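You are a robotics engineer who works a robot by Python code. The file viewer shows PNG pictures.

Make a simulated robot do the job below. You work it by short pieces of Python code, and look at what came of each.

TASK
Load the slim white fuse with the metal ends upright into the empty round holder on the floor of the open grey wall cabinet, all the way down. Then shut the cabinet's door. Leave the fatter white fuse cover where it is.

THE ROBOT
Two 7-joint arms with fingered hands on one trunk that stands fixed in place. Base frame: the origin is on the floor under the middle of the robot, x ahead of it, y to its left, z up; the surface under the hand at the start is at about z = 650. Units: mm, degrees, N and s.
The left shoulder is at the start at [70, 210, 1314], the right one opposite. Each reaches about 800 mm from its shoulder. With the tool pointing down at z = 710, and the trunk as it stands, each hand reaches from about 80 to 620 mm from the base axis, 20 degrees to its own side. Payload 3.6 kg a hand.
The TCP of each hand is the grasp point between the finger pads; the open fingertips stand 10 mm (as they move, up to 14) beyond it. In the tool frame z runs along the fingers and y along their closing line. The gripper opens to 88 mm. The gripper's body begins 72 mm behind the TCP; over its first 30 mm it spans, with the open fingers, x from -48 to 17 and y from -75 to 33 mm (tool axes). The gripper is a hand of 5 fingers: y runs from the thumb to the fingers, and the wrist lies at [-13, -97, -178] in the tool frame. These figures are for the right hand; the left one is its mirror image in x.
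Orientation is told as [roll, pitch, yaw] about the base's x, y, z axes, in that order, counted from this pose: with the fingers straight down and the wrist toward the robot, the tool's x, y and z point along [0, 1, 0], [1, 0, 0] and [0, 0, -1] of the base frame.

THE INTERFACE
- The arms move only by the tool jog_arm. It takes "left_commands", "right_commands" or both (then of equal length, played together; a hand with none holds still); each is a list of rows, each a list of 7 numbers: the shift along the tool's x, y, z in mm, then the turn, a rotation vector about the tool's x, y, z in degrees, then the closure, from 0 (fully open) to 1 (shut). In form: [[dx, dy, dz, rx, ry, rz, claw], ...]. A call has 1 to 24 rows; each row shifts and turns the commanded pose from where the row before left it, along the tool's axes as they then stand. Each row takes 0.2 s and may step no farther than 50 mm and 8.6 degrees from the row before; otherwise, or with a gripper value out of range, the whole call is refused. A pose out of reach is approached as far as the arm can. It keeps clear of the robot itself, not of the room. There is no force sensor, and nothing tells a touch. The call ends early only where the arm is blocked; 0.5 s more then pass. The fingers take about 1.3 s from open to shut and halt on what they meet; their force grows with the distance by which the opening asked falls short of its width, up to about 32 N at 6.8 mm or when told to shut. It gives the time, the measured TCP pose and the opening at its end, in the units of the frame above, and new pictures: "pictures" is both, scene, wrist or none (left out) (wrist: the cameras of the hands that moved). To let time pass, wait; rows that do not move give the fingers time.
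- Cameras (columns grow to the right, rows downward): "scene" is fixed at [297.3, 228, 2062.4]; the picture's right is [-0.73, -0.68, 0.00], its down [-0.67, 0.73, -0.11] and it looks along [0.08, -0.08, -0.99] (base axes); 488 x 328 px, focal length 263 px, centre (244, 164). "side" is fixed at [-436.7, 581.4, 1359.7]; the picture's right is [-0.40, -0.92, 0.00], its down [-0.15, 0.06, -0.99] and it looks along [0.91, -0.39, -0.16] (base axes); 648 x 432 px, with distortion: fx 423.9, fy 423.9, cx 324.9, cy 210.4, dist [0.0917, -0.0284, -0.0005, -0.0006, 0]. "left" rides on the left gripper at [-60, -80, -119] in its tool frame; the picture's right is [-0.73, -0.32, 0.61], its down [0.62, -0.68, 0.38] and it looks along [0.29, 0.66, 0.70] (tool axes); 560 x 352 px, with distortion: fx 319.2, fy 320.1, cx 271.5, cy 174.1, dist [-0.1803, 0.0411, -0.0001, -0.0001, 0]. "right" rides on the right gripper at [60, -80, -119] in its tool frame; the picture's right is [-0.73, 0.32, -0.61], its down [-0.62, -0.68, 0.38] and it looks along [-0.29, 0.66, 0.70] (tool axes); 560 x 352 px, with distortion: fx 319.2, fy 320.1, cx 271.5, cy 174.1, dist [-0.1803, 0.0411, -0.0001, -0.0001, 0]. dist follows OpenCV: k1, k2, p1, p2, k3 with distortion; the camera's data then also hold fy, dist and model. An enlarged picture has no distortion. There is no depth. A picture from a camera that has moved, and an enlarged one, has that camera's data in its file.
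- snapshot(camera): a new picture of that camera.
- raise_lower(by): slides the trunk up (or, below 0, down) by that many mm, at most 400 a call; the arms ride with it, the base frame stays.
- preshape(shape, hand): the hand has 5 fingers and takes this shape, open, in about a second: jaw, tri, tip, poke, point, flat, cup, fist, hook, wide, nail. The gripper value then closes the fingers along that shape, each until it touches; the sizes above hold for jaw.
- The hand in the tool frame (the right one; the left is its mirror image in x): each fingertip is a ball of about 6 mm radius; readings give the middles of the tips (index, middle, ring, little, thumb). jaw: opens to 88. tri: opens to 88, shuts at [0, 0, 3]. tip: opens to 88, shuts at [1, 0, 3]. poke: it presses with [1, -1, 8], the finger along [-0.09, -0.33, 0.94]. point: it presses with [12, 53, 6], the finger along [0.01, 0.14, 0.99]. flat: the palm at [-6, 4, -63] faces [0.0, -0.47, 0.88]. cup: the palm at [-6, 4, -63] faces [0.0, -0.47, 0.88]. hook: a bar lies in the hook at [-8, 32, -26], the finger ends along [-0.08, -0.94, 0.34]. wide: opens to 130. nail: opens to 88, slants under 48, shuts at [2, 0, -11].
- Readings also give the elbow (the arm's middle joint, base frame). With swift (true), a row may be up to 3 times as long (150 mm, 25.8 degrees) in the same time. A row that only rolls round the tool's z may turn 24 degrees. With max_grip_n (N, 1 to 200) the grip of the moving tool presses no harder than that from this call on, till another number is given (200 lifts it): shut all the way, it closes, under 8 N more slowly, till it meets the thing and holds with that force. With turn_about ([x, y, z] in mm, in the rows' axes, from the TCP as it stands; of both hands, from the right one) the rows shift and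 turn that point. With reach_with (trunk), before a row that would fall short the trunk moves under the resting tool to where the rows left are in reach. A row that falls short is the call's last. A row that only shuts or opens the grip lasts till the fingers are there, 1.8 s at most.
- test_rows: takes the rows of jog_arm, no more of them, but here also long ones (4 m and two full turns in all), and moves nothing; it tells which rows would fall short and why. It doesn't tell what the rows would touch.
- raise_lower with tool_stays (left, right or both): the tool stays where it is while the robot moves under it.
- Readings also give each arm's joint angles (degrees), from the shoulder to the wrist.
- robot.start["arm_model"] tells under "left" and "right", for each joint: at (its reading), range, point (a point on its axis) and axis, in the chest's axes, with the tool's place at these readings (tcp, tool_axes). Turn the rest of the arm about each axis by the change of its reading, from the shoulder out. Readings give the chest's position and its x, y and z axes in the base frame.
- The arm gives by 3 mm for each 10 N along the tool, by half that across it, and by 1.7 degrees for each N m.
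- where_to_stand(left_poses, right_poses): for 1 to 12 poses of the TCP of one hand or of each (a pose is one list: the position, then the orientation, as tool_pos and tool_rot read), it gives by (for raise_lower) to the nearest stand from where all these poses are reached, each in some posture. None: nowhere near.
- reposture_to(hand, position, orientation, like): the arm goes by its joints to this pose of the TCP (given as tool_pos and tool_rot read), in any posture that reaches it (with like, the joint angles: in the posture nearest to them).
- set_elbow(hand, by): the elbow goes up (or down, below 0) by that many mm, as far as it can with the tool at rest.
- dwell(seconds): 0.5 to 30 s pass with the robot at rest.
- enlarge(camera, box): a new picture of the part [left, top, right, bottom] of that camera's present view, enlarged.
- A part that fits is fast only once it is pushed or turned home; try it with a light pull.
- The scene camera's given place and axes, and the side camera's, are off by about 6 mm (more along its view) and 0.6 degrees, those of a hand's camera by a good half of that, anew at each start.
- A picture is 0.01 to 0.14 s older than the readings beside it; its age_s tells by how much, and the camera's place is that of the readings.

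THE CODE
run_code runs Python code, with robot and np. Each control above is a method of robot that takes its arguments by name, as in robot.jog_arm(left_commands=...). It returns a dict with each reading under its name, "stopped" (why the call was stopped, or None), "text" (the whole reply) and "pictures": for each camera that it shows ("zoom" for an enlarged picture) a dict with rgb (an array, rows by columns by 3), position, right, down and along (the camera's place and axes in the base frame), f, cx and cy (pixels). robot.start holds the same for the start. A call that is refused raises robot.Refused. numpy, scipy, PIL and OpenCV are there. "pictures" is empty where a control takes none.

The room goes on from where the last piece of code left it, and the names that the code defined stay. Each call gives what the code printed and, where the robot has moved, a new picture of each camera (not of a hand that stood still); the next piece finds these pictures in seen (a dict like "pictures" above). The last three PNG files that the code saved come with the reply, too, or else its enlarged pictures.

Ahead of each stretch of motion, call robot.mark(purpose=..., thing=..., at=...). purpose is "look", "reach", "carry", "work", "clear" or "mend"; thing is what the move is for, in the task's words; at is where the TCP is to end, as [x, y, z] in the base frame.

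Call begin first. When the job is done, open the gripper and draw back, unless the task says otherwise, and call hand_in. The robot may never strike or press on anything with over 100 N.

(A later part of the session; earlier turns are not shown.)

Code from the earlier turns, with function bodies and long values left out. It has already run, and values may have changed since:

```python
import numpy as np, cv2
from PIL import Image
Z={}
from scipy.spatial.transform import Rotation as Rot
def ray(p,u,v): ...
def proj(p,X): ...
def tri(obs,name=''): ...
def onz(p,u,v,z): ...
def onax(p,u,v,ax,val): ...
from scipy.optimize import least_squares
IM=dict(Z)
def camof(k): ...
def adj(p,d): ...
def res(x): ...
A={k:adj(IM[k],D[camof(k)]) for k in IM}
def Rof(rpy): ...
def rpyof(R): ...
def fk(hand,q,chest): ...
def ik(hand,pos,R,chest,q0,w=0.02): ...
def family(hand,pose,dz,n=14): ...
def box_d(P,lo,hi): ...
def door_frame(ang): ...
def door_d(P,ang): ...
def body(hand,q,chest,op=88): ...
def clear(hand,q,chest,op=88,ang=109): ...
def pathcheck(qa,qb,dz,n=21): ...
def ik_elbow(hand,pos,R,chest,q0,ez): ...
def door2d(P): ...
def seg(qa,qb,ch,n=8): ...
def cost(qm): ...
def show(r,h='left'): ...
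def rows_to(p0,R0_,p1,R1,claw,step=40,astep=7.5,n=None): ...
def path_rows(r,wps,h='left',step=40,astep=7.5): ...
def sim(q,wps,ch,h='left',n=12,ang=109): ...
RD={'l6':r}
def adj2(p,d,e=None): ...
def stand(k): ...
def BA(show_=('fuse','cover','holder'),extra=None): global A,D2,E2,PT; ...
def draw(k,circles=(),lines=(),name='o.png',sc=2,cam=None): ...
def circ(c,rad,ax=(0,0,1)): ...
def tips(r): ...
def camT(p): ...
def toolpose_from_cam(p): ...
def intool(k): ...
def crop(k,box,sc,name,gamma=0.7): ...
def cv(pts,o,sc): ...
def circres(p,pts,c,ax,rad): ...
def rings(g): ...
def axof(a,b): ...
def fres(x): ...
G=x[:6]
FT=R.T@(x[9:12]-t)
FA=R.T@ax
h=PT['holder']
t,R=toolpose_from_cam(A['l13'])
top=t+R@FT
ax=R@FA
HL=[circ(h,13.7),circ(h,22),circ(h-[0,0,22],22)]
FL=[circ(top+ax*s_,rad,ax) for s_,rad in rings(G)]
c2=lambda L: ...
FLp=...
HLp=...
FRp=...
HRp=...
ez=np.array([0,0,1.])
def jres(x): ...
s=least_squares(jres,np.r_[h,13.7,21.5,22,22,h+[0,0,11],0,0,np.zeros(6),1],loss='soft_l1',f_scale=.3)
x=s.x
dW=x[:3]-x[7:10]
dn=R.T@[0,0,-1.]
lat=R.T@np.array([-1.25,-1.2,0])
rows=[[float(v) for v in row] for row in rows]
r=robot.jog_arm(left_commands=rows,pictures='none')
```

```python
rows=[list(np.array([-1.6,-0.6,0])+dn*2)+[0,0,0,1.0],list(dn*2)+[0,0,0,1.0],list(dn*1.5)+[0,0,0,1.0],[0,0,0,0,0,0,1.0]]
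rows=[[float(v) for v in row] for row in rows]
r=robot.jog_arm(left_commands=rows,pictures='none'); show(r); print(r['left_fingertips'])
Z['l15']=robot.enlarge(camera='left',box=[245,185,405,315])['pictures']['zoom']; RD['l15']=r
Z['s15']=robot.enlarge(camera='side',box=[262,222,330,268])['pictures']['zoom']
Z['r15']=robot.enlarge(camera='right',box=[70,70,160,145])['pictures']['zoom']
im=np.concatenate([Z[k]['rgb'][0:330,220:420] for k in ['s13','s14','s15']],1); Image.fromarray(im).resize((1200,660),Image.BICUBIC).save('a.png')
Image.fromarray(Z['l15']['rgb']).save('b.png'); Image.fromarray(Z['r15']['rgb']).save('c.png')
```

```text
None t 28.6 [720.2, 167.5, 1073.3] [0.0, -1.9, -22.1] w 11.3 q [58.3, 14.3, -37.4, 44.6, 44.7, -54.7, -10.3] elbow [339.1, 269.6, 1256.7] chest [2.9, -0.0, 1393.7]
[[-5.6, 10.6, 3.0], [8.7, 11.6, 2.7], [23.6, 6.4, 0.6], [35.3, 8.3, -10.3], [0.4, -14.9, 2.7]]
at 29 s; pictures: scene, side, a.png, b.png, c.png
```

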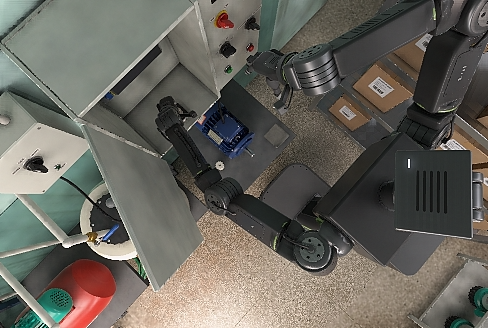

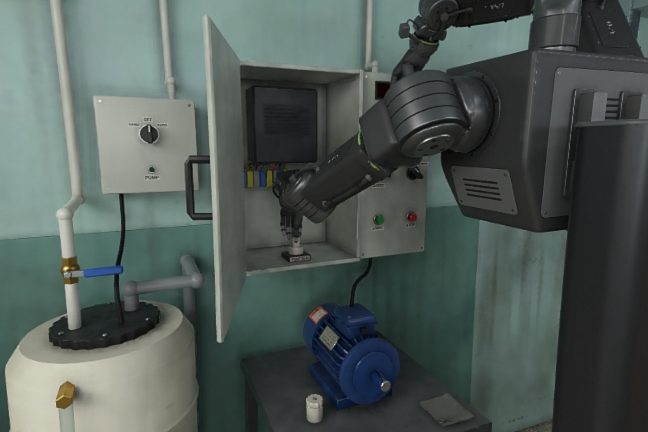

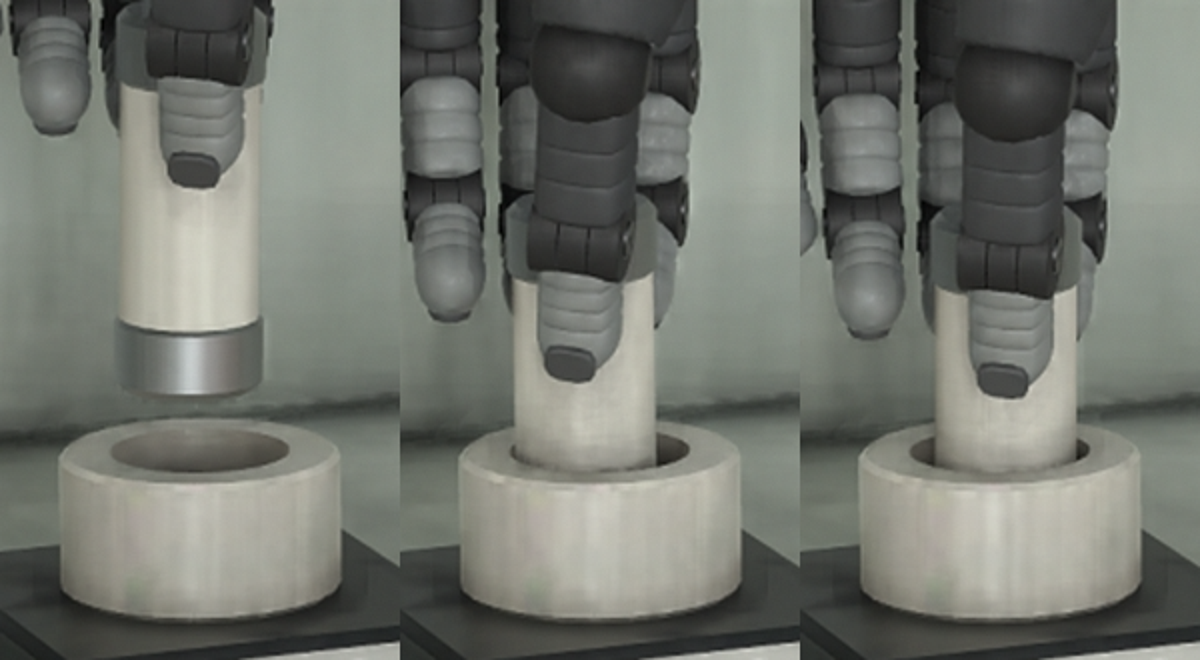

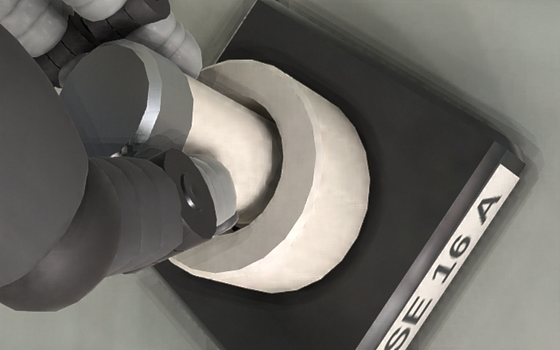

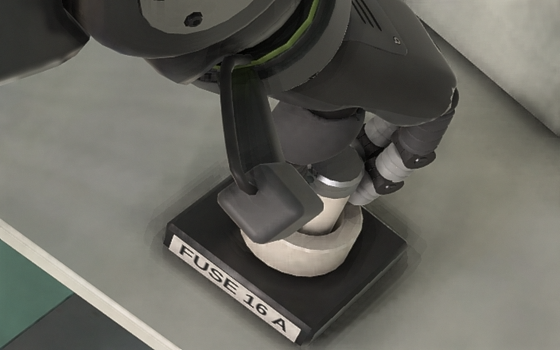

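```python
Z['c6']=robot.enlarge(camera='scene',box=[50,95,140,155])['pictures']['zoom']
Z['c7']=robot.enlarge(camera='scene',box=[115,235,215,302])['pictures']['zoom']
Z['s6']=robot.enlarge(camera='side',box=[170,5,290,85])['pictures']['zoom']
```

```text
at 29 s; pictures: 084_zoom.png, 085_zoom.png, 086_zoom.png
```

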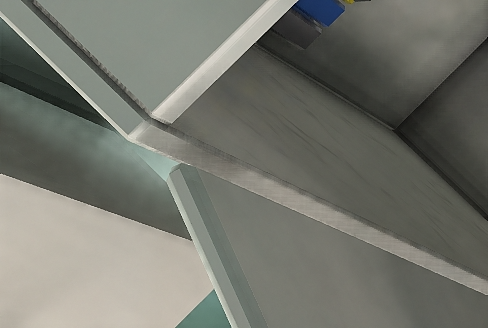

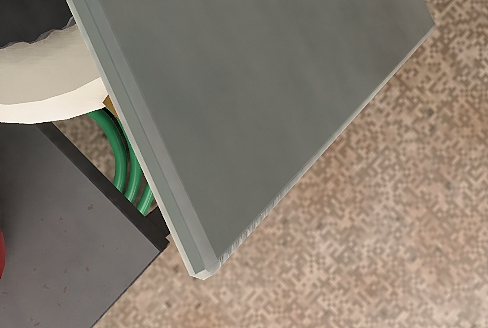

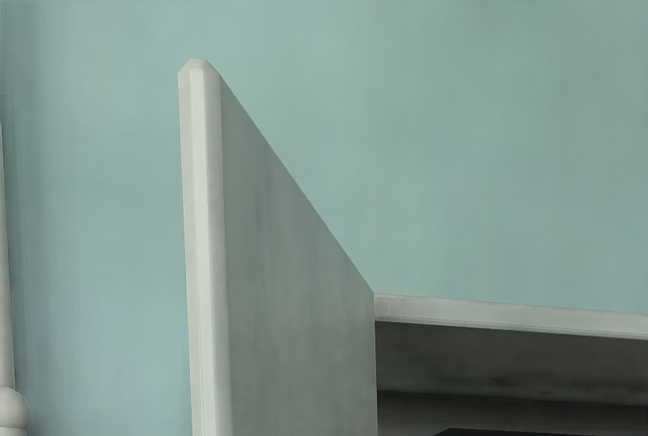

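```python
Z['s7']=robot.enlarge(camera='side',box=[170,260,300,347])['pictures']['zoom']
Z['r7']=robot.enlarge(camera='right',box=[140,0,420,220])['pictures']['zoom']
Z['c8']=robot.enlarge(camera='scene',box=[270,0,488,200])['pictures']['zoom']
```

```text
at 29 s; pictures: 087_zoom.png, 088_zoom.png, 089_zoom.png
```

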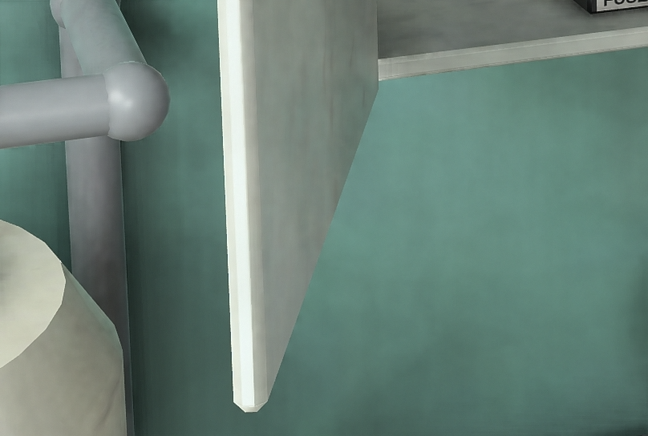

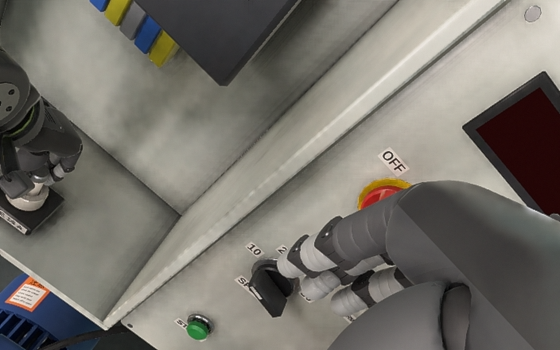

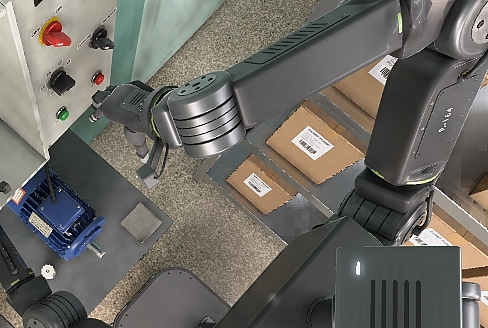

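```python
IM.update(Z)
for k in ['c6','c7','s6','s7','r7','c8']: A[k]=adj2(Z[k],D2[camof(k)],E2.get(stand(k)))
tip=tri([(A['s6'],198,60),(A['c7'],200,273)],'tip top'); zt=tip[2]
for nm,k,u,v in [('tip outer','c7',190,276),('tip inner','c7',219,268),('hinge outer','c6',168,181),('hinge mid','c6',178,168),('hinge inner','c6',197,168),('cab corner','c6',131,141),('cab front','c6',280,10)]:
    print(nm,onz(A[k],u,v,zt-2).round(1))
for u,v in [(179,80),(220,80)]: print(onax(A['s6'],u,v,0,tip[0]+3).round(1))
print('bottom',onax(A['s7'],248,412,0,tip[0]).round(1))
print('shelf corner',onz(A['c8'],196,178,100).round(), onz(A['c8'],288,245,100).round())
for u,v in [(72,120),(72,338)]:
    print('handle',onax(A['s4'],u,v,0,352).round())
```

```text
tip top [ 300.8  464.5 1551.1] res [[0.0, 0.3, 0.1], [-0.0, -0.3, -0.1]]
tip outer [ 302.8  469.1 1549.1]
tip inner [ 296.7  459.5 1549.1]
hinge outer [ 631.6  348.7 1549.1]
hinge mid [ 632.5  342.8 1549.1]
hinge inner [ 627.4  338.  1549.1]
cab corner [ 652.9  347.7 1549.1]
cab front [ 649.   275.2 1549.1]
[ 303.8  469.4 1545.6]
[ 303.8  457.6 1546.8]
bottom [300.8 464.9 997.4]
shelf corner [ 381. -607.  100.] [-141. -655.  100.]
handle [ 352.  498. 1325.]
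handle [ 352.  502. 1223.]
at 29 s; pictures: none, as the robot has not moved
```

```python
HINGE=np.array([636.5,347.5])
def door_d(P,ang):
    e,n=door_frame(ang); Q=P-np.r_[HINGE,0]; L=np.stack([Q@e,Q@n,Q[...,2]],-1)
    return box_d(L,[0,-13,997],[356,0,1552]),box_d(L,[295,0,1210],[340,70,1335])
CL=0.45; TIP=np.array([-5.2,30.7,3.2]); TIP2=np.array([8.7,29.9,3.4]); TIP3=np.array([23,31.1,-0.5])
def pushpose(th,gap=0,rho=322,z=1105):
    e,n=door_frame(th); yaw=np.interp(th,[0,40,80,110],[-8,-24,-40,-48]); rpy=(0,-48,yaw); R=Rof(rpy)
    C=np.r_[HINGE,z]+rho*e; p=C-R@TIP
    d=min((p+R@T-C)@n for T in (TIP,TIP2,TIP3)); return p+n*(6+gap-d),rpy
qc=np.array(r['left_joint angles']); ch=np.array(r['chest position'])
pre,rp=pushpose(110,gap=30)
WP=[((716,168,1122),(0,-3,-22),CL),((640,180,1135),(0,-15,-23),CL),((520,215,1140),(0,-32,-25),CL),((370,295,1135),(0,-45,-28),CL),((240,400,1125),(0,-48,-32),CL),((222,480,1115),(0,-48,-38),CL),((255,515,1108),(0,-48,-44),CL),(pre,rp,CL)]
print(pre,rp)
q=qc
def body_op(*a,**k): return body(*a,op=48)
p,R,_=fk('left',q,ch)
for w in WP:
    R1=Rof(w[1]); rv=Rot.from_matrix(R.T@R1).as_rotvec(); worst=(1e9,)
    for t in np.linspace(0,1,5)[1:]:
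        q,e=ik('left',p+(np.array(w[0])-p)*t,R@Rot.from_rotvec(rv*t).as_matrix(),ch,q,w=0.03); c=clear('left',q,ch,op=48,ang=110); k=min(c,key=lambda k:c[k][0])
        if c[k][0]<worst[0]: worst=(c[k][0],k,c[k][1])
    print(np.round(w[0]),q.round(),fk('left',q,ch)[2][3].round(),round(e,1),worst); p=np.array(w[0],float);R=R1
for th in [110,100,90,75,60,45,30,15,0]:
    p,rpy=pushpose(th); q,e=ik('left',p,Rof(rpy),ch,q,w=0.03); P,rr,nm=body('left',q,ch,op=48); d,dh_=door_d(P,th)
    print(th,p.round(),round(rpy[2]),q.round(),fk('left',q,ch)[2][3].round(),round(e,1),{n:round(min((d-rr)[i] for i in range(len(nm)) if nm[i]==n)) for n in ['finger','thumb','palm','cam','wrist']},'handle',round((dh_-rr).min()),'panel',clear('left',q,ch,op=48)['panel'])
qr=np.array(r['right_joint angles']); q,e=ik('right',np.array(r['right_tool_pos'])+[-75,-45,0],Rof(r['right_tool_rot']),ch,qr,w=0.03)
P,rr,nm=body('right',q,ch); print(q.round(),e,fk('right',q,ch)[2][3].round(),(np.linalg.norm(P[:,:2]-HINGE,axis=1)-rr).min())
```

```text
[ 334.75933124  511.97205629 1084.3266718 ] (0, -48, np.float64(-48.0))
[ 716  168 1122] [ 59.  17. -37.  53.  44. -61.  -6.] [ 339.  284. 1262.] 0.0 (54, 'cabL', 'wrist')
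[ 640  180 1135] [ 39.  32. -31.  91.  41. -58.   5.] [ 259.  359. 1201.] 0.0 (43, 'door', 'elbow')
[ 520  215 1140] [  3.  48. -12. 121.  39. -36.  10.] [ 109.  431. 1185.] 0.0 (43, 'door', 'elbow')
[ 370  295 1135] [-43.  30.  30. 130. 107. -31. -66.] [ -87.  375. 1189.] 0.0 (42, 'door', 'wrist')
[ 240  400 1125] [-51.  18.  55. 113. 134. -68. -90.] [-141.  325. 1203.] 0.0 (34, 'door', 'finger')
[ 222  480 1115] [ -53.   33.   54.   90.  146.  -81. -101.] [-112.  398. 1234.] 0.0 (21, 'door', 'finger')
[ 255  515 1108] [ -59.   53.   42.   76.  164.  -81. -115.] [ -61.  466. 1289.] 5.0 (35, 'door', 'finger')
[ 335.  512. 1084.] [ -35.   62.   19.   64.  164.  -81. -115.] [  17.  485. 1268.] 5.6 (17, 'door', 'finger')
110 [ 324.  484. 1084.] -48 [ -41.   60.   23.   71.  164.  -78. -116.] [  -3.  480. 1267.] 0.0 {'finger': 0, 'thumb': 23, 'palm': 60, 'cam': 127, 'wrist': 139} handle 53 panel (534, 'finger')
100 [ 308.  429. 1084.] -45 [ -52.   52.   31.   89.  161.  -67. -115.] [ -53.  460. 1266.] 0.0 {'finger': 0, 'thumb': 27, 'palm': 64, 'cam': 130, 'wrist': 142} handle 51 panel (498, 'finger')
90 [ 301.  373. 1084.] -43 [ -57.   46.   31.  104.  159.  -55. -116.] [ -85.  440. 1264.] 0.0 {'finger': 0, 'thumb': 31, 'palm': 68, 'cam': 132, 'wrist': 146} handle 51 panel (459, 'finger')
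75 [ 309.  288. 1084.] -38 [ -58.   40.   24.  120.  154.  -37. -117.] [-106.  417. 1251.] 0.0 {'finger': 0, 'thumb': 35, 'palm': 74, 'cam': 137, 'wrist': 152} handle 50 panel (392, 'finger')
60 [ 338.  208. 1084.] -32 [ -49.   38.    7.  130.  148.  -15. -120.] [ -91.  401. 1217.] 0.0 {'finger': 0, 'thumb': 38, 'palm': 80, 'cam': 142, 'wrist': 157} handle 50 panel (319, 'finger')
45 [ 386.  139. 1084.] -26 [ -32.   35.  -14.  131.  146.    7. -125.] [ -38.  381. 1163.] 0.0 {'finger': 0, 'thumb': 40, 'palm': 84, 'cam': 147, 'wrist': 163} handle 50 panel (241, 'finger')
30 [ 451.   84. 1084.] -20 [ -14.   25.  -27.  124.  147.   21. -132.] [  28.  327. 1113.] 0.0 {'finger': 0, 'thumb': 41, 'palm': 86, 'cam': 152, 'wrist': 168} handle 50 panel (159, 'finger')
15 [ 526.   49. 1084.] -14 [  -1.   12.  -30.  111.  144.   26. -135.] [  92.  262. 1091.] 0.0 {'finger': 0, 'thumb': 41, 'palm': 84, 'cam': 157, 'wrist': 168} handle 50 panel (75, 'finger')
0 [ 607.   34. 1084.] -8 [  11.    1.  -26.   93.  137.   26. -132.] [ 154.  204. 1097.] 0.0 {'finger': -4, 'thumb': 41, 'palm': 82, 'cam': 164, 'wrist': 165} handle 50 panel (14, 'finger')
[ 157.   30. -110.  121.  -69.   75.  -96.] 0.007679137423246603 [ 190. -341. 1647.] 437.0801903379249
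at 29 s; pictures: none, as the robot has not moved
```

```python
def pushpose(th,gap=0,rho=322,z=1090,pitch=-28,yaws=(-8,-24,-38,-44)):
    e,n=door_frame(th); yaw=float(np.interp(th,[0,40,80,110],yaws)); rpy=(0,pitch,yaw); R=Rof(rpy)
    C=np.r_[HINGE,z]+rho*e; p=C-R@TIP
    d=min((p+R@T-C)@n for T in (TIP,TIP2,TIP3)); return p+n*(6+gap-d),rpy
def plan(pitch,z,verbose=True):
    pre,rp=pushpose(110,gap=28,pitch=pitch,z=z)
    WP=[((716,168,1122),(0,-3,-22),CL),((640,175,1130),(0,-10,-22),CL),((520,195,1120),(0,pitch*.7,-23),CL),((370,270,1100),(0,pitch,-26),CL),((240,380,1090),(0,pitch,-30),CL),((205,475,1085),(0,pitch,-35),CL),((240,525,1082),(0,pitch,-40),CL),(pre,rp,CL)]
    q=qc; p,R,_=fk('left',q,ch); trav=0
    for w in WP:
        R1=Rof(w[1]); rv=Rot.from_matrix(R.T@R1).as_rotvec(); worst=(1e9,)
        for t in np.linspace(0,1,6)[1:]:
            q2,e=ik('left',p+(np.array(w[0])-p)*t,R@Rot.from_rotvec(rv*t).as_matrix(),ch,q,w=0.03); trav+=np.linalg.norm(q2-q); q=q2
            c=clear('left',q,ch,op=48,ang=110); k=min(c,key=lambda k:c[k][0])
            if c[k][0]<worst[0]: worst=(c[k][0],k,c[k][1])
        print(np.round(w[0]),q.round(),fk('left',q,ch)[2][3].round(),round(e,1),worst); p=np.array(w[0],float);R=R1
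    for th in [110,100,90,75,60,45,30,15,0]:
        p,rpy=pushpose(th,pitch=pitch,z=z); q2,e=ik('left',p,Rof(rpy),ch,q,w=0.03); trav+=np.linalg.norm(q2-q); q=q2; P,rr,nm=body('left',q,ch,op=48); d,dh_=door_d(P,th)
        print(th,p.round(),round(rpy[2]),q.round(),fk('left',q,ch)[2][3].round(),round(e,1),{n:round(min((d-rr)[i] for i in range(len(nm)) if nm[i]==n)) for n in ['finger','thumb','palm','cam']},'handle',round((dh_-rr).min()))
    print('travel',trav); return WP
for pitch,z in [(-22,1090),(-32,1100)]:
    WP=plan(pitch,z)
    rows=path_rows(r,WP+[pushpose(th,pitch=pitch,z=z)+(CL,) for th in [110,90,70,50,30,15,0]],step=1000,astep=90)
    print(robot.test_rows(left_commands=rows)['text'])
```

```text
[ 716  168 1122] [ 59.  17. -37.  53.  44. -61.  -6.] [ 339.  284. 1262.] 0.0 (54, 'cabL', 'wrist')
[ 640  175 1130] [ 42.  30. -33.  88.  41. -63.   7.] [ 272.  351. 1208.] 0.0 (47, 'door', 'elbow')
[ 520  195 1120] [ 17.  46. -24. 119.  37. -58.  18.] [ 162.  420. 1189.] 0.0 (40, 'door', 'elbow')
[ 370  270 1100] [-49.  58.  20. 137.  44. -26.   9.] [ -27.  474. 1272.] 0.0 (55, 'door', 'fore')
[ 240  380 1090] [-66.  28.  50. 128. 111. -48. -70.] [-160.  371. 1271.] 0.0 (49, 'door', 'finger')
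[ 205  475 1085] [-62.  32.  58. 106. 123. -68. -86.] [-140.  394. 1267.] 0.0 (27, 'door', 'finger')
[ 240  525 1082] [-55.  45.  55.  89. 126. -75. -91.] [ -84.  442. 1265.] 0.0 (46, 'door', 'finger')
[ 328.  514. 1081.] [-43.  56.  41.  83. 127. -70. -88.] [ -17.  475. 1267.] 0.0 (18, 'door', 'finger')
110 [ 318.  488. 1081.] -44 [-47.  53.  44.  91. 125. -67. -86.] [ -37.  466. 1263.] 0.0 {'finger': -3, 'thumb': 30, 'palm': 37, 'cam': 109} handle 36
100 [ 302.  433. 1081.] -42 [-54.  46.  46. 107. 120. -59. -79.] [ -75.  445. 1260.] 0.0 {'finger': -2, 'thumb': 35, 'palm': 41, 'cam': 111} handle 30
90 [ 295.  377. 1081.] -40 [-58.  42.  43. 120. 113. -49. -71.] [ -99.  430. 1263.] 0.0 {'finger': -2, 'thumb': 40, 'palm': 46, 'cam': 114} handle 24
75 [ 303.  292. 1081.] -36 [-56.  39.  33. 135.  89. -38. -49.] [-106.  413. 1246.] 0.0 {'finger': -1, 'thumb': 47, 'palm': 53, 'cam': 118} handle 18
60 [ 332.  211. 1081.] -31 [-39.  23.  16. 143.  53. -51. -28.] [ -82.  335. 1158.] 0.0 {'finger': -1, 'thumb': 51, 'palm': 58, 'cam': 123} handle 16
45 [ 380.  142. 1081.] -26 [-24.   7.   0. 141.  26. -61. -20.] [ -27.  246. 1105.] 0.0 {'finger': 0, 'thumb': 54, 'palm': 62, 'cam': 129} handle 17
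30 [ 444.   87. 1081.] -20 [-12.  -6.  -9. 131.   7. -63. -16.] [  35.  172. 1090.] 0.0 {'finger': 0, 'thumb': 56, 'palm': 62, 'cam': 134} handle 17
15 [ 520.   50. 1081.] -14 [  0. -15. -11. 116.  -6. -60. -11.] [ 101.  123. 1100.] 0.0 {'finger': 0, 'thumb': 56, 'palm': 61, 'cam': 139} handle 16
0 [ 599.   35. 1081.] -8 [ 14. -20.  -7.  97. -15. -54.  -4.] [ 168.  100. 1123.] 0.0 {'finger': -3, 'thumb': 57, 'palm': 60, 'cam': 148} handle 16
travel 677.2505660785139
every row is in reach
left fingertips at the last pose, as now bent (base frame): [[609.0, 26.0, 1080.0], [612.0, 41.0, 1080.0], [608.0, 55.0, 1081.0], [608.0, 69.0, 1091.0], [586.0, 35.0, 1070.0]]
[ 716  168 1122] [ 59.  17. -37.  53.  44. -61.  -6.] [ 339.  284. 1262.] 0.0 (54, 'cabL', 'wrist')
[ 640  175 1130] [ 42.  30. -33.  88.  41. -63.   7.] [ 272.  351. 1208.] 0.0 (47, 'door', 'elbow')
[ 520  195 1120] [ 11.  45. -20. 121.  33. -49.  17.] [ 139.  420. 1181.] 0.0 (41, 'door', 'elbow')
[ 370  270 1100] [-54.  57.  19. 134.  37.  -9.  12.] [ -41.  471. 1279.] 0.0 (67, 'door', 'fore')
[ 240  380 1090] [-62.  23.  49. 122. 122. -52. -84.] [-162.  349. 1250.] 0.0 (49, 'door', 'finger')
[ 205  475 1085] [-59.  31.  56.  99. 132. -72. -94.] [-136.  387. 1251.] 0.0 (30, 'door', 'finger')
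[ 240  525 1082] [-51.  44.  52.  82. 134. -79. -98.] [ -78.  437. 1250.] 0.0 (49, 'door', 'finger')
[ 329.  513. 1086.] [-38.  54.  39.  78. 134. -74. -95.] [ -13.  467. 1249.] 0.0 (21, 'door', 'finger')
110 [ 320.  486. 1086.] -44 [-42.  50.  42.  86. 133. -71. -93.] [ -35.  457. 1245.] 0.0 {'finger': -1, 'thumb': 27, 'palm': 47, 'cam': 120} handle 40
100 [ 303.  432. 1086.] -42 [-50.  42.  44. 102. 129. -62. -88.] [ -77.  431. 1241.] 0.0 {'finger': 0, 'thumb': 32, 'palm': 51, 'cam': 122} handle 38
90 [ 297.  375. 1086.] -40 [-54.  37.  42. 115. 124. -53. -83.] [-104.  410. 1241.] 0.0 {'finger': 0, 'thumb': 37, 'palm': 56, 'cam': 124} handle 36
75 [ 305.  291. 1086.] -36 [-57.  36.  32. 131. 109. -34. -72.] [-117.  401. 1244.] 0.0 {'finger': 0, 'thumb': 43, 'palm': 63, 'cam': 129} handle 30
60 [ 334.  210. 1086.] -31 [-43.  19.  18. 140.  68. -41. -44.] [-103.  317. 1164.] 0.1 {'finger': 0, 'thumb': 47, 'palm': 68, 'cam': 134} handle 28
45 [ 382.  141. 1086.] -26 [-30.   0.   5. 140.  39. -50. -36.] [ -55.  213. 1113.] 0.0 {'finger': 0, 'thumb': 50, 'palm': 73, 'cam': 140} handle 29
30 [ 446.   86. 1086.] -20 [-19. -15.  -3. 131.  18. -51. -34.] [   5.  128. 1104.] 0.0 {'finger': 0, 'thumb': 51, 'palm': 74, 'cam': 145} handle 29
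15 [ 522.   50. 1086.] -14 [ -6. -23.  -5. 116.   2. -45. -27.] [  71.   87. 1111.] 0.0 {'finger': 0, 'thumb': 51, 'palm': 72, 'cam': 150} handle 29
0 [ 601.   35. 1086.] -8 [  9. -23.  -4.  98. -13. -40. -11.] [ 144.   87. 1121.] 0.0 {'finger': -3, 'thumb': 52, 'palm': 71, 'cam': 158} handle 28
travel 706.8353422288374
every row is in reach
left fingertips at the last pose, as now bent (base frame): [[611.0, 26.0, 1087.0], [614.0, 41.0, 1087.0], [610.0, 55.0, 1087.0], [608.0, 69.0, 1096.0], [590.0, 35.0, 1073.0]]
at 29 s; pictures: scene, side
```

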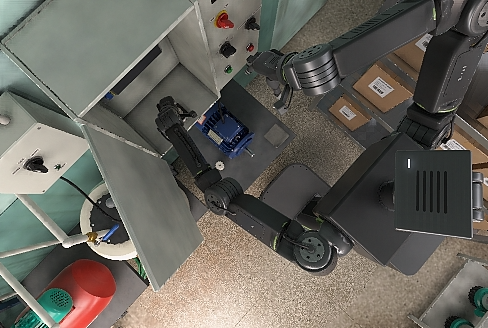

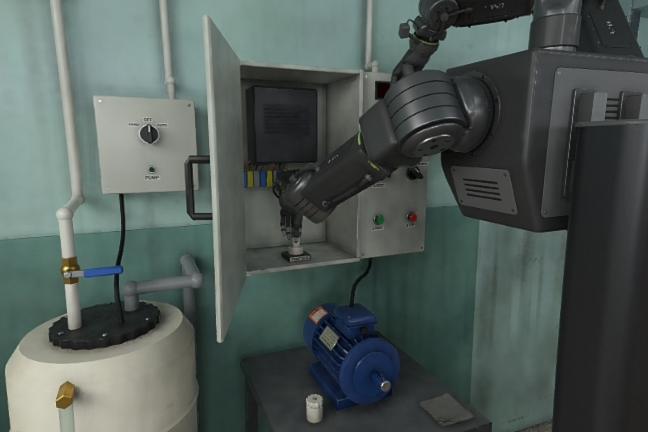

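```python
from scipy.interpolate import PchipInterpolator, CubicSpline
def pose_rows(p,R,poses,claw):
    rows=[]
    for p1,rpy in poses:
        R1=Rof(rpy); rows+=rows_to(p,R,p1,R1,claw,n=1); p=np.array(p1,float); R=R1
    return rows
def spline(p0,rpy0,WP,step=38,ease=True):
    Pn=np.array([np.r_[p0,rpy0]]+[np.r_[w[0],w[1]] for w in WP],float)
    s=np.r_[0,np.cumsum(np.linalg.norm(np.diff(Pn[:,:3],axis=0),axis=1))]; f_=PchipInterpolator(s,Pn)
    n=int(np.ceil(s[-1]/step))+ (1 if ease else 0); w=np.ones(n)
    if ease: w[0]=.5; w[-1]=.5
    return [(x[:3],x[3:]) for x in f_(np.cumsum(w)/w.sum()*s[-1])]
robot.mark(purpose='clear',thing='slim white fuse',at=[560,188,1122])
p0=np.array(r['left_tool_pos'])+[0,0,-2.5]; rp0=r['left_tool_rot']
poses=spline(p0,rp0,[((720,167.5,1100),(0,-2,-22)),((712,168,1121),(0,-3,-22)),((680,171,1130),(0,-6,-22)),((560,188,1122),(0,-16,-23))],step=30)
rows=[[0,0,0,0,0,0,CL]]+pose_rows(p0,Rof(rp0),poses,CL)
print(np.round([p for p,_ in poses]))
r=robot.jog_arm(left_commands=rows,pictures='none'); show(r)
Z['s16']=robot.enlarge(camera='side',box=[262,222,330,268])['pictures']['zoom']
Z['r16']=robot.enlarge(camera='right',box=[70,70,160,145])['pictures']['zoom']
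Z['c16']=robot.enlarge(camera='scene',box=[145,90,215,137])['pictures']['zoom']
```

```text
[[ 720.  168. 1086.]
 [ 716.  168. 1116.]
 [ 692.  170. 1129.]
 [ 662.  173. 1130.]
 [ 633.  177. 1130.]
 [ 604.  181. 1128.]
 [ 575.  185. 1125.]
 [ 560.  188. 1122.]]
None t 32.5 [560.9, 186.7, 1121.2] [0.1, -15.7, -23.0] w 47.5 q [25.7, 42.1, -29.0, 110.9, 37.5, -57.3, 16.2] elbow [194.1, 407.2, 1189.3] chest [3.3, 0.5, 1393.7]
at 32 s; pictures: scene, left, side, 094_zoom.png, 095_zoom.png, 096_zoom.png
```

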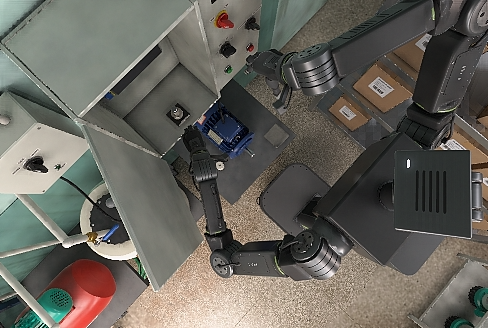

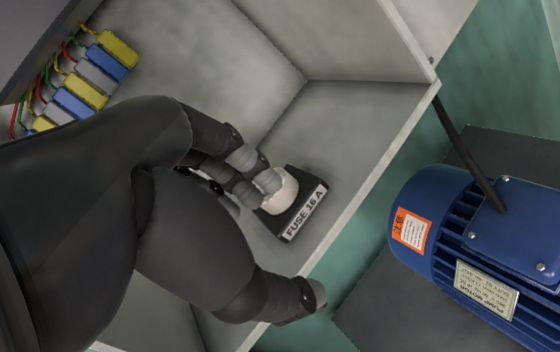

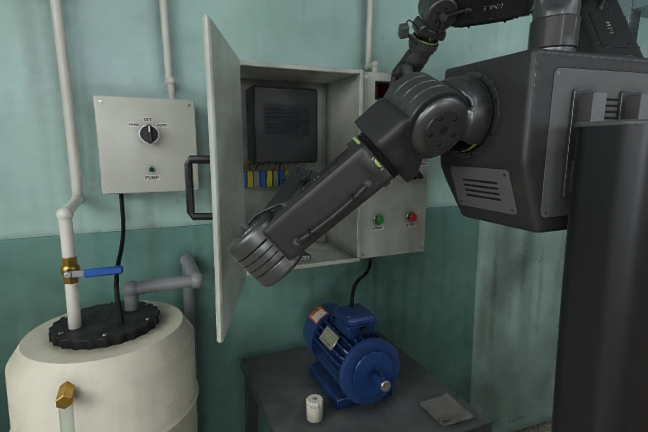

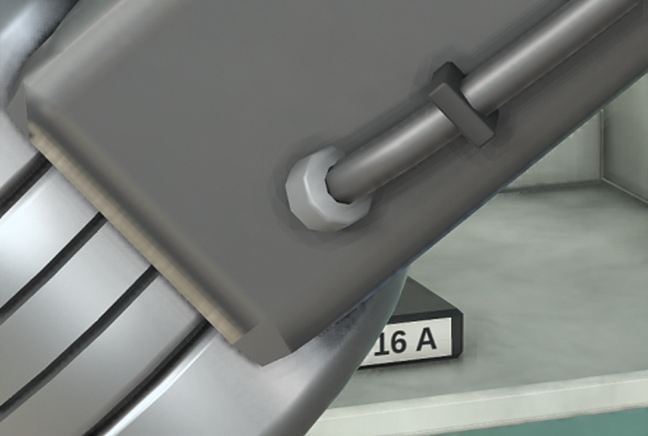

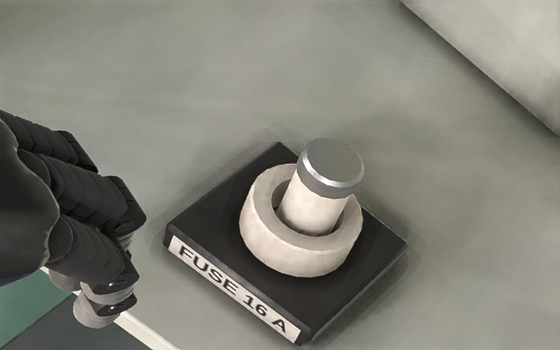

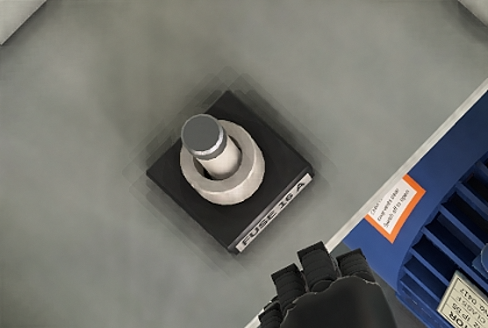

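```python
IM.update(Z)
for k in ['r16','c16']: A[k]=adj2(Z[k],D2[camof(k)],E2.get(stand(k)))
X=tri([(A['r16'],332,160),(A['c16'],201,132)],'fuse top'); print('above ring',(X-h).round(1),'expected',(G[5]-22).round(1))
tp=h+[0,0,G[5]-22]; draw('r16',[],[circ(tp-ez*s_,rad) for s_,rad in rings(G)[:3]]+[circ(h,14),circ(h,21.7)],name='a.png')
PK=dict(pitch=-27,z=1068,rho=318)
pre,rp=pushpose(110,gap=24,**PK)
WP=[((460,225,1100),(0,-23,-24)),((340,295,1075),(0,-27,-27)),((240,385,1062),(0,-27,-30)),((203,470,1058),(0,-27,-35)),((238,525,1058),(0,-27,-40)),(pre,rp)]
poses=spline(r['left_tool_pos'],r['left_tool_rot'],WP,step=42)
qc=np.array(r['left_joint angles']); ch=np.array(r['chest position']); q=qc
for p,rpy in poses:
    q,e=ik('left',p,Rof(rpy),ch,q,w=0.03); c=clear('left',q,ch,op=48,ang=110); k=min(c,key=lambda k:c[k][0]); print(p.round(),q.round(),fk('left',q,ch)[2][3].round(),round(e,1),k,c[k])
Lrows=pose_rows(np.array(r['left_tool_pos']),Rof(r['left_tool_rot']),poses,CL)
n=len(Lrows); w=np.sin(np.pi*(np.arange(n)+.5)/n); w/=w.sum(); dR=Rof(r['right_tool_rot']).T@np.array([-60,-40,0.])
Rrows=[[float(v) for v in dR*wi]+[0,0,0,0.0] for wi in w]
print(n,robot.test_rows(left_commands=Lrows,right_commands=Rrows)['text'])
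```

```text
fuse top [ 723.   167.4 1084.8] res [[0.4, -0.5, 0.2], [-0.4, 0.5, -0.2]]
above ring [ 1.4 -1.6 35.3] expected 39.1
[ 542.  193. 1117.] [ 20.  45. -27. 115.  37. -54.  17.] [ 175.  417. 1192.] 0.0 door (45, 'fore')
[ 505.  206. 1109.] [  9.  50. -22. 122.  34. -48.  20.] [ 130.  439. 1197.] 0.0 door (54, 'fore')
[ 469.  221. 1102.] [ -4.  55. -14. 127.  32. -40.  22.] [  86.  456. 1210.] 0.0 door (66, 'fore')
[ 434.  238. 1094.] [-20.  58.  -4. 131.  31. -32.  22.] [  42.  468. 1229.] 0.0 door (76, 'fore')
[ 399.  257. 1087.] [-37.  59.   7. 133.  32. -22.  19.] [   2.  475. 1254.] 0.0 door (68, 'wrist')
[ 366.  277. 1080.] [-54.  60.  18. 133.  34. -12.  16.] [ -29.  480. 1288.] 0.0 door (63, 'wrist')
[ 333.  300. 1074.] [-66.  56.  27. 132.  79.  -7. -31.] [ -64.  471. 1305.] 0.4 door (70, 'wrist')
[ 301.  324. 1069.] [-62.  38.  33. 130. 103. -26. -63.] [-122.  411. 1265.] 0.1 door (66, 'palm')
[ 270.  350. 1065.] [-63.  30.  39. 127. 112. -37. -75.] [-146.  381. 1259.] 0.0 door (61, 'finger')
[ 244.  380. 1062.] [-64.  27.  44. 121. 118. -46. -83.] [-155.  368. 1259.] 0.0 door (47, 'finger')
[ 222.  413. 1060.] [-63.  27.  49. 114. 123. -55. -88.] [-155.  368. 1258.] 0.0 door (34, 'finger')
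[ 206.  452. 1058.] [-62.  30.  52. 105. 127. -63. -93.] [-146.  381. 1258.] 0.0 door (43, 'finger')
[ 208.  491. 1058.] [-59.  35.  53.  94. 130. -70. -97.] [-122.  407. 1257.] 0.0 door (54, 'finger')
[ 234.  524. 1058.] [-53.  44.  50.  83. 132. -75. -99.] [ -81.  438. 1256.] 0.0 door (53, 'finger')
[ 266.  524. 1058.] [-48.  48.  46.  80. 132. -75. -98.] [ -55.  453. 1254.] 0.0 door (31, 'finger')
[ 307.  517. 1057.] [-42.  53.  39.  78. 131. -72. -97.] [ -25.  465. 1251.] 0.0 door (22, 'finger')
[ 331.  508. 1057.] [-38.  55.  35.  78. 131. -70. -95.] [ -10.  469. 1250.] 0.0 door (22, 'finger')
17 every row is in reach
left fingertips at the last pose, as now bent (base frame): [[347.0, 485.0, 1068.0], [357.0, 495.0, 1068.0], [366.0, 506.0, 1072.0], [372.0, 517.0, 1081.0], [311.0, 527.0, 1041.0]]
right fingertips at the last pose, as now bent (base frame): [[437.0, -42.0, 1447.0], [438.0, -56.0, 1446.0], [438.0, -70.0, 1449.0], [436.0, -83.0, 1465.0], [338.0, -47.0, 1448.0]]
at 32 s; pictures: scene, side, a.png
```

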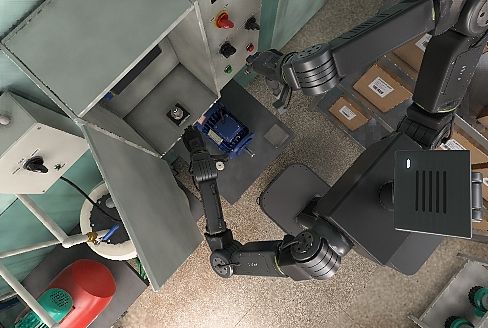

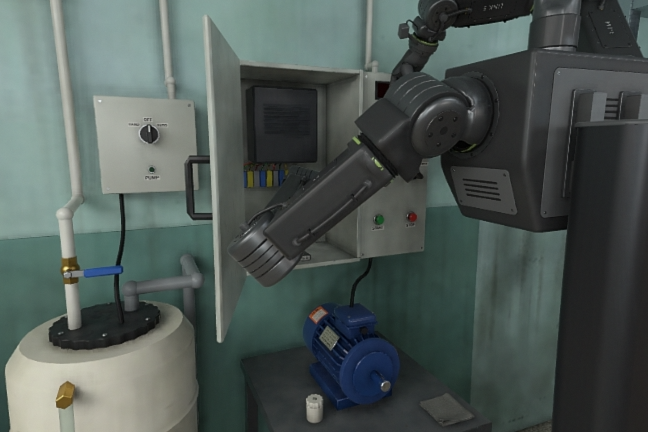

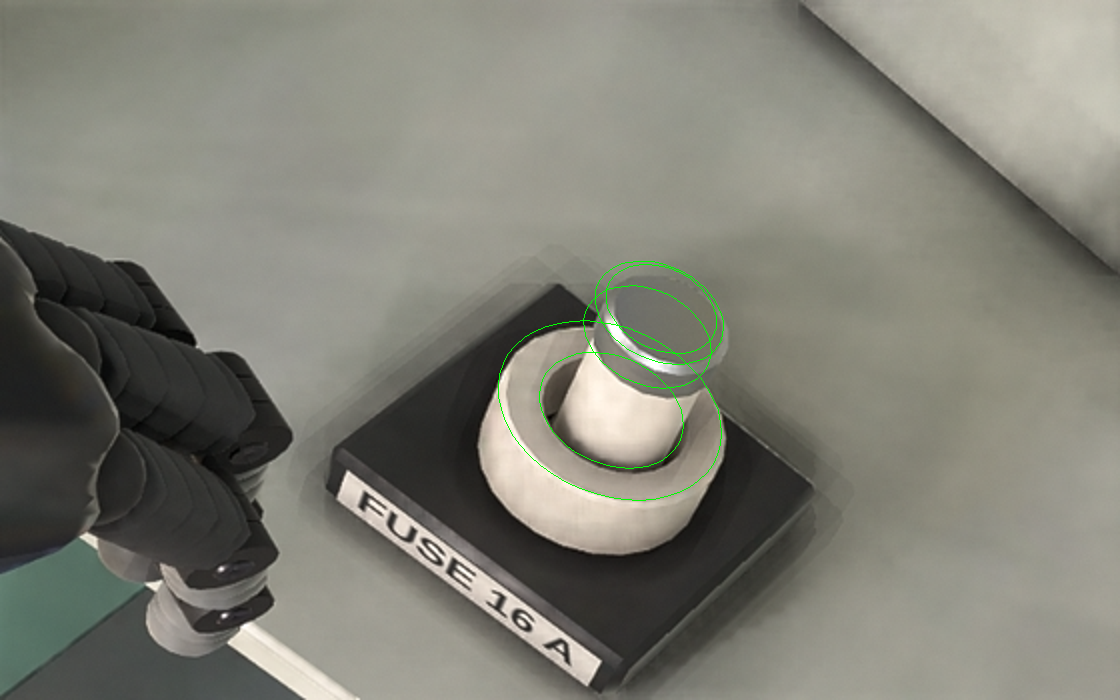

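```python
def trial(WP,PK):
    poses=spline(r['left_tool_pos'],r['left_tool_rot'],WP,step=42); q=qc; mx=0; worst=(1e9,); Q=[]
    for p,rpy in poses:
        q2,e=ik('left',p,Rof(rpy),ch,q,w=0.03); mx=max(mx,np.abs(q2-q).max()); q=q2; Q.append(q)
        c=clear('left',q,ch,op=48,ang=110); k=min(c,key=lambda k:c[k][0])
        if c[k][0]<worst[0] and p[1]<500: worst=(c[k][0],k,c[k][1])
    hd=1e9; mx2=0
    for th in range(110,-1,-5):
        p,rpy=pushpose(th,**PK); q2,e=ik('left',p,Rof(rpy),ch,q,w=0.03); mx2=max(mx2,np.abs(q2-q).max()); q=q2; Q.append(q)
        P,rr,nm=body('left',q,ch,op=48); hd=min(hd,(door_d(P,th)[1]-rr).min())
    Q=np.array(Q); print('maxstep',round(mx),round(mx2),worst,'handle',round(hd),'min',Q.min(0).round(),'max',Q.max(0).round()); return poses
for pm,zm,PK in [(-12,1035,dict(pitch=-22,z=1058,rho=318)),(-8,1020,dict(pitch=-20,z=1052,rho=318)),(-15,1040,dict(pitch=-24,z=1060,rho=318))]:
    pre,rp=pushpose(110,gap=24,**PK); zf=pre[2]
    WP=[((460,220,1085),(0,-14,-25)),((340,290,zm+5),(0,pm,-30)),((238,385,zm),(0,pm,-33)),((200,470,(zm+zf)/2),(0,(pm+PK['pitch'])/2,-36)),((236,527,zf),(0,PK['pitch'],-40)),(pre,rp)]
    trial(WP,PK)
```

```text
maxstep 37 14 (34, 'door', 'finger') handle 45 min [-66. -21. -28.  80. -14. -75. -95.] max [ 22.  69.  53. 138. 125. -19.  23.]
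maxstep 30 13 (34, 'door', 'finger') handle 47 min [-66. -19. -28.  81. -15. -74. -94.] max [ 22.  72.  52. 138. 123. -22.  23.]
maxstep 47 14 (34, 'door', 'finger') handle 47 min [-66. -23. -28.  79. -14. -75. -97.] max [ 22.  68.  53. 137. 127. -14.  23.]
at 32 s; pictures: none, as the robot has not moved
```

```python
pm,zm,PK=-8,1020,dict(pitch=-21,z=1056,rho=318)
pre,rp=pushpose(110,gap=22,**PK); zf=pre[2]
WP=[((460,220,1085),(0,-14,-25)),((340,290,zm+5),(0,pm,-30)),((238,385,zm),(0,pm,-33)),((200,470,(zm+zf)/2),(0,(pm+PK['pitch'])/2,-36)),((236,527,zf),(0,PK['pitch'],-40)),(pre,rp)]
poses=spline(r['left_tool_pos'],r['left_tool_rot'],WP,step=37)
Lrows=pose_rows(np.array(r['left_tool_pos']),Rof(r['left_tool_rot']),poses,CL)
n=len(Lrows); w=np.sin(np.pi*(np.arange(n)+.5)/n); w/=w.sum()
Rrows=[[float(v) for v in dR*wi]+[0,0,0,0.0] for wi in w]
T=robot.test_rows(left_commands=Lrows,right_commands=Rrows)['text']; print(n,T,pre,rp)
if T.startswith('every row'):
    robot.mark(purpose='reach',thing="cabinet's door",at=[float(v) for v in pre.round()])
    r=robot.jog_arm(left_commands=Lrows,right_commands=Rrows,pictures='none'); show(r); show(r,'right')
    Z['s17']=robot.enlarge(camera='side',box=[262,222,330,268])['pictures']['zoom']
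```

```text
19 every row is in reach
left fingertips at the last pose, as now bent (base frame): [[347.0, 483.0, 1056.0], [356.0, 493.0, 1056.0], [366.0, 504.0, 1060.0], [372.0, 514.0, 1070.0], [309.0, 526.0, 1035.0]]
right fingertips at the last pose, as now bent (base frame): [[436.0, -42.0, 1447.0], [437.0, -56.0, 1446.0], [437.0, -70.0, 1449.0], [435.0, -83.0, 1465.0], [337.0, -47.0, 1448.0]] [ 329.42467166  507.02053182 1047.98556131] (0, -21, -44.0)
None t 37.8 [329.2, 507.7, 1047.2] [0.0, -21.0, -44.1] w 47.6 q [-37.4, 54.1, 35.5, 81.4, 123.1, -68.9, -90.0] elbow [-12.2, 470.9, 1245.6] chest [1.5, 2.2, 1393.2]
None t 37.8 [388.1, -46.0, 1449.3] [-0.1, 0.1, -0.2] w 87.7 q [155.3, 29.4, -109.9, 119.0, -70.4, 74.3, -97.5] elbow [199.2, -336.2, 1642.7] chest [1.5, 2.2, 1393.2]
at 38 s; pictures: scene, right, left, side, 102_zoom.png
```

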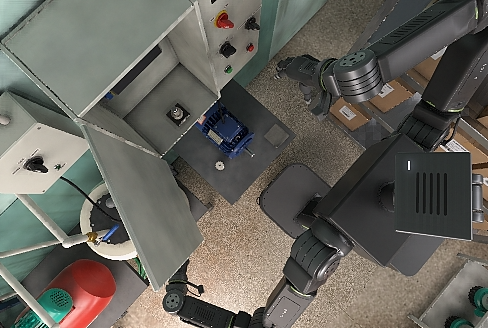

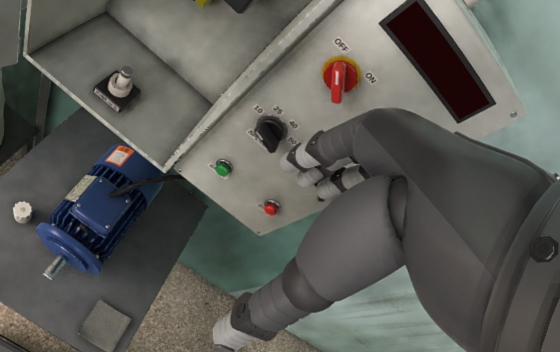

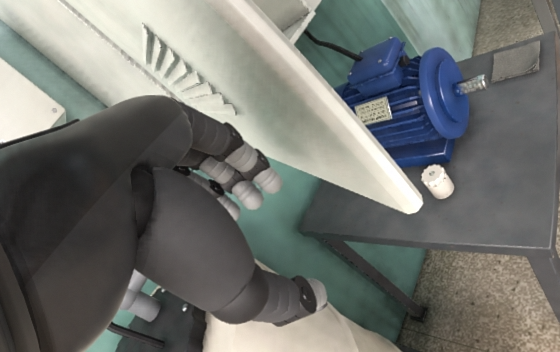

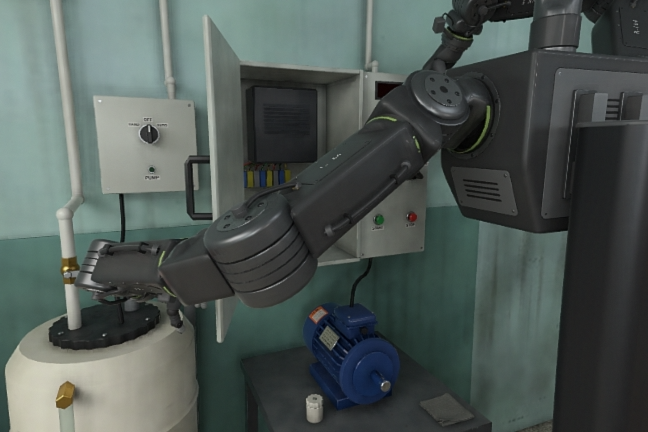

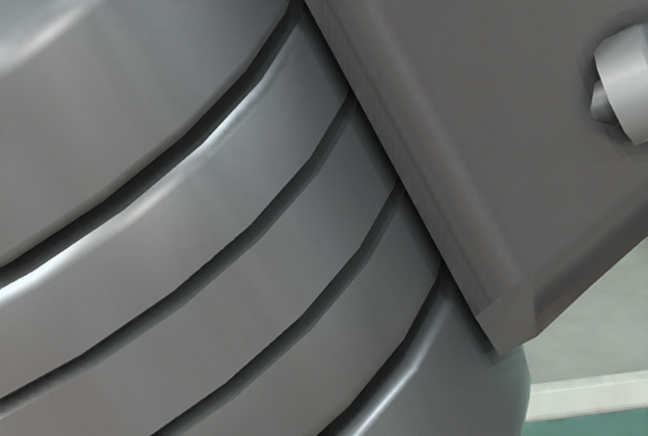

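```python
pl=adj2(seen['left'],D2['left']); print('corner',proj(pl,[301,464.5,997]).round(), onz(pl,415,213,997).round(1))
w=np.r_[1.5,2.5,3.5,4.5,np.full(15,5.2),4.5,3.5,2]; ths=110-np.cumsum(w)*100/w.sum()
poses=[pushpose(110,gap=10,**PK),pushpose(110,gap=1,**PK)]+[pushpose(t,**PK) for t in ths]
rows=pose_rows(pre,Rof(rp),poses,CL)
T=robot.test_rows(left_commands=rows)['text']; print(len(rows),T)
if T.startswith('every row') and np.linalg.norm(onz(pl,415,213,997)-[301,464.5,997])<15:
    robot.mark(purpose='work',thing="cabinet's door",at=[float(v) for v in pushpose(0,**PK)[0].round()])
    r=robot.jog_arm(left_commands=rows,pictures='none'); show(r); print(poses[-1],r['left_fingertips'])
```

```text
corner [416. 213.] [301.7 464.8 997. ]
24 every row is in reach
left fingertips at the last pose, as now bent (base frame): [[574.0, 36.0, 1057.0], [577.0, 49.0, 1057.0], [580.0, 63.0, 1061.0], [579.0, 76.0, 1070.0], [519.0, 53.0, 1036.0]]
None t 43.9 [547.9, 45.9, 1048.9] [-0.2, -20.7, -11.8] w 47.5 q [14.3, 11.4, -33.1, 105.5, -6.8, -58.2, 28.3] elbow [167.4, 254.4, 1104.9] chest [3.3, -1.0, 1393.4]
(array([ 547.26411956,   46.66235411, 1047.98556131]), (0, -21, -11.99999999999999)) [[-5.0, 29.3, 3.7], [9.3, 29.9, 2.7], [23.3, 31.2, -0.2], [35.3, 31.7, -9.5], [0.1, -30.7, 2.9]]
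at 44 s; pictures: scene, left, side
```

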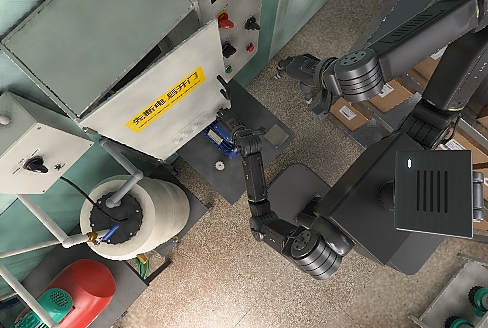

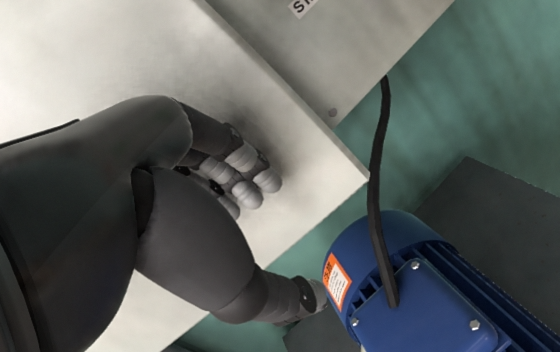

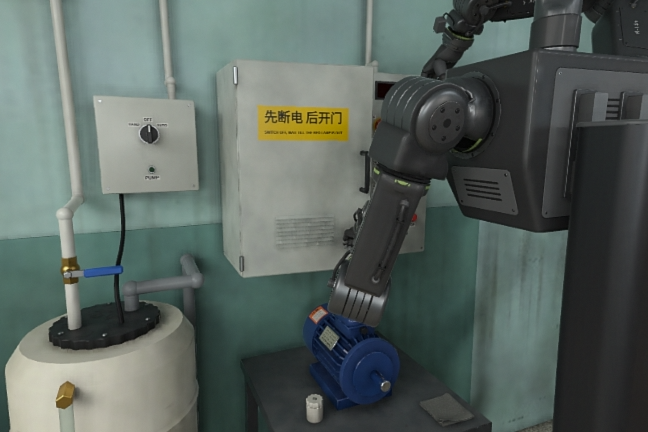

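```python
Z['c18']=robot.enlarge(camera='scene',box=[170,0,250,54])['pictures']['zoom']
Z['r18']=robot.enlarge(camera='right',box=[100,80,260,220])['pictures']['zoom']
Z['l18']=robot.enlarge(camera='left',box=[210,90,400,220])['pictures']['zoom']
IM.update(Z)
for k in ['c18','r18','l18']: A[k]=adj2(Z[k],D2[camof(k)],E2.get(stand(k)))
def doorlines(th):
    e,n=door_frame(th); H=np.r_[HINGE,0]; L=[]
    for off in [0,-12.5]:
        L.append([H+n*off+e*a+[0,0,z] for a,z in [(200,1551),(355,1551),(355,1400),(355,1200),(355,1100),(355,997),(250,997)]])
    return L
cabl=[[[651,150,1551],[651,-9,1551],[651,-9,1300],[651,-9,1100],[651,-9,998],[651,100,998]]]
for k,nm in [('c18','a.png'),('r18','b.png'),('l18','c.png')]: draw(k,[],doorlines(10)+cabl,name=nm)
```

```text
at 44 s; pictures: a.png, b.png, c.png
```

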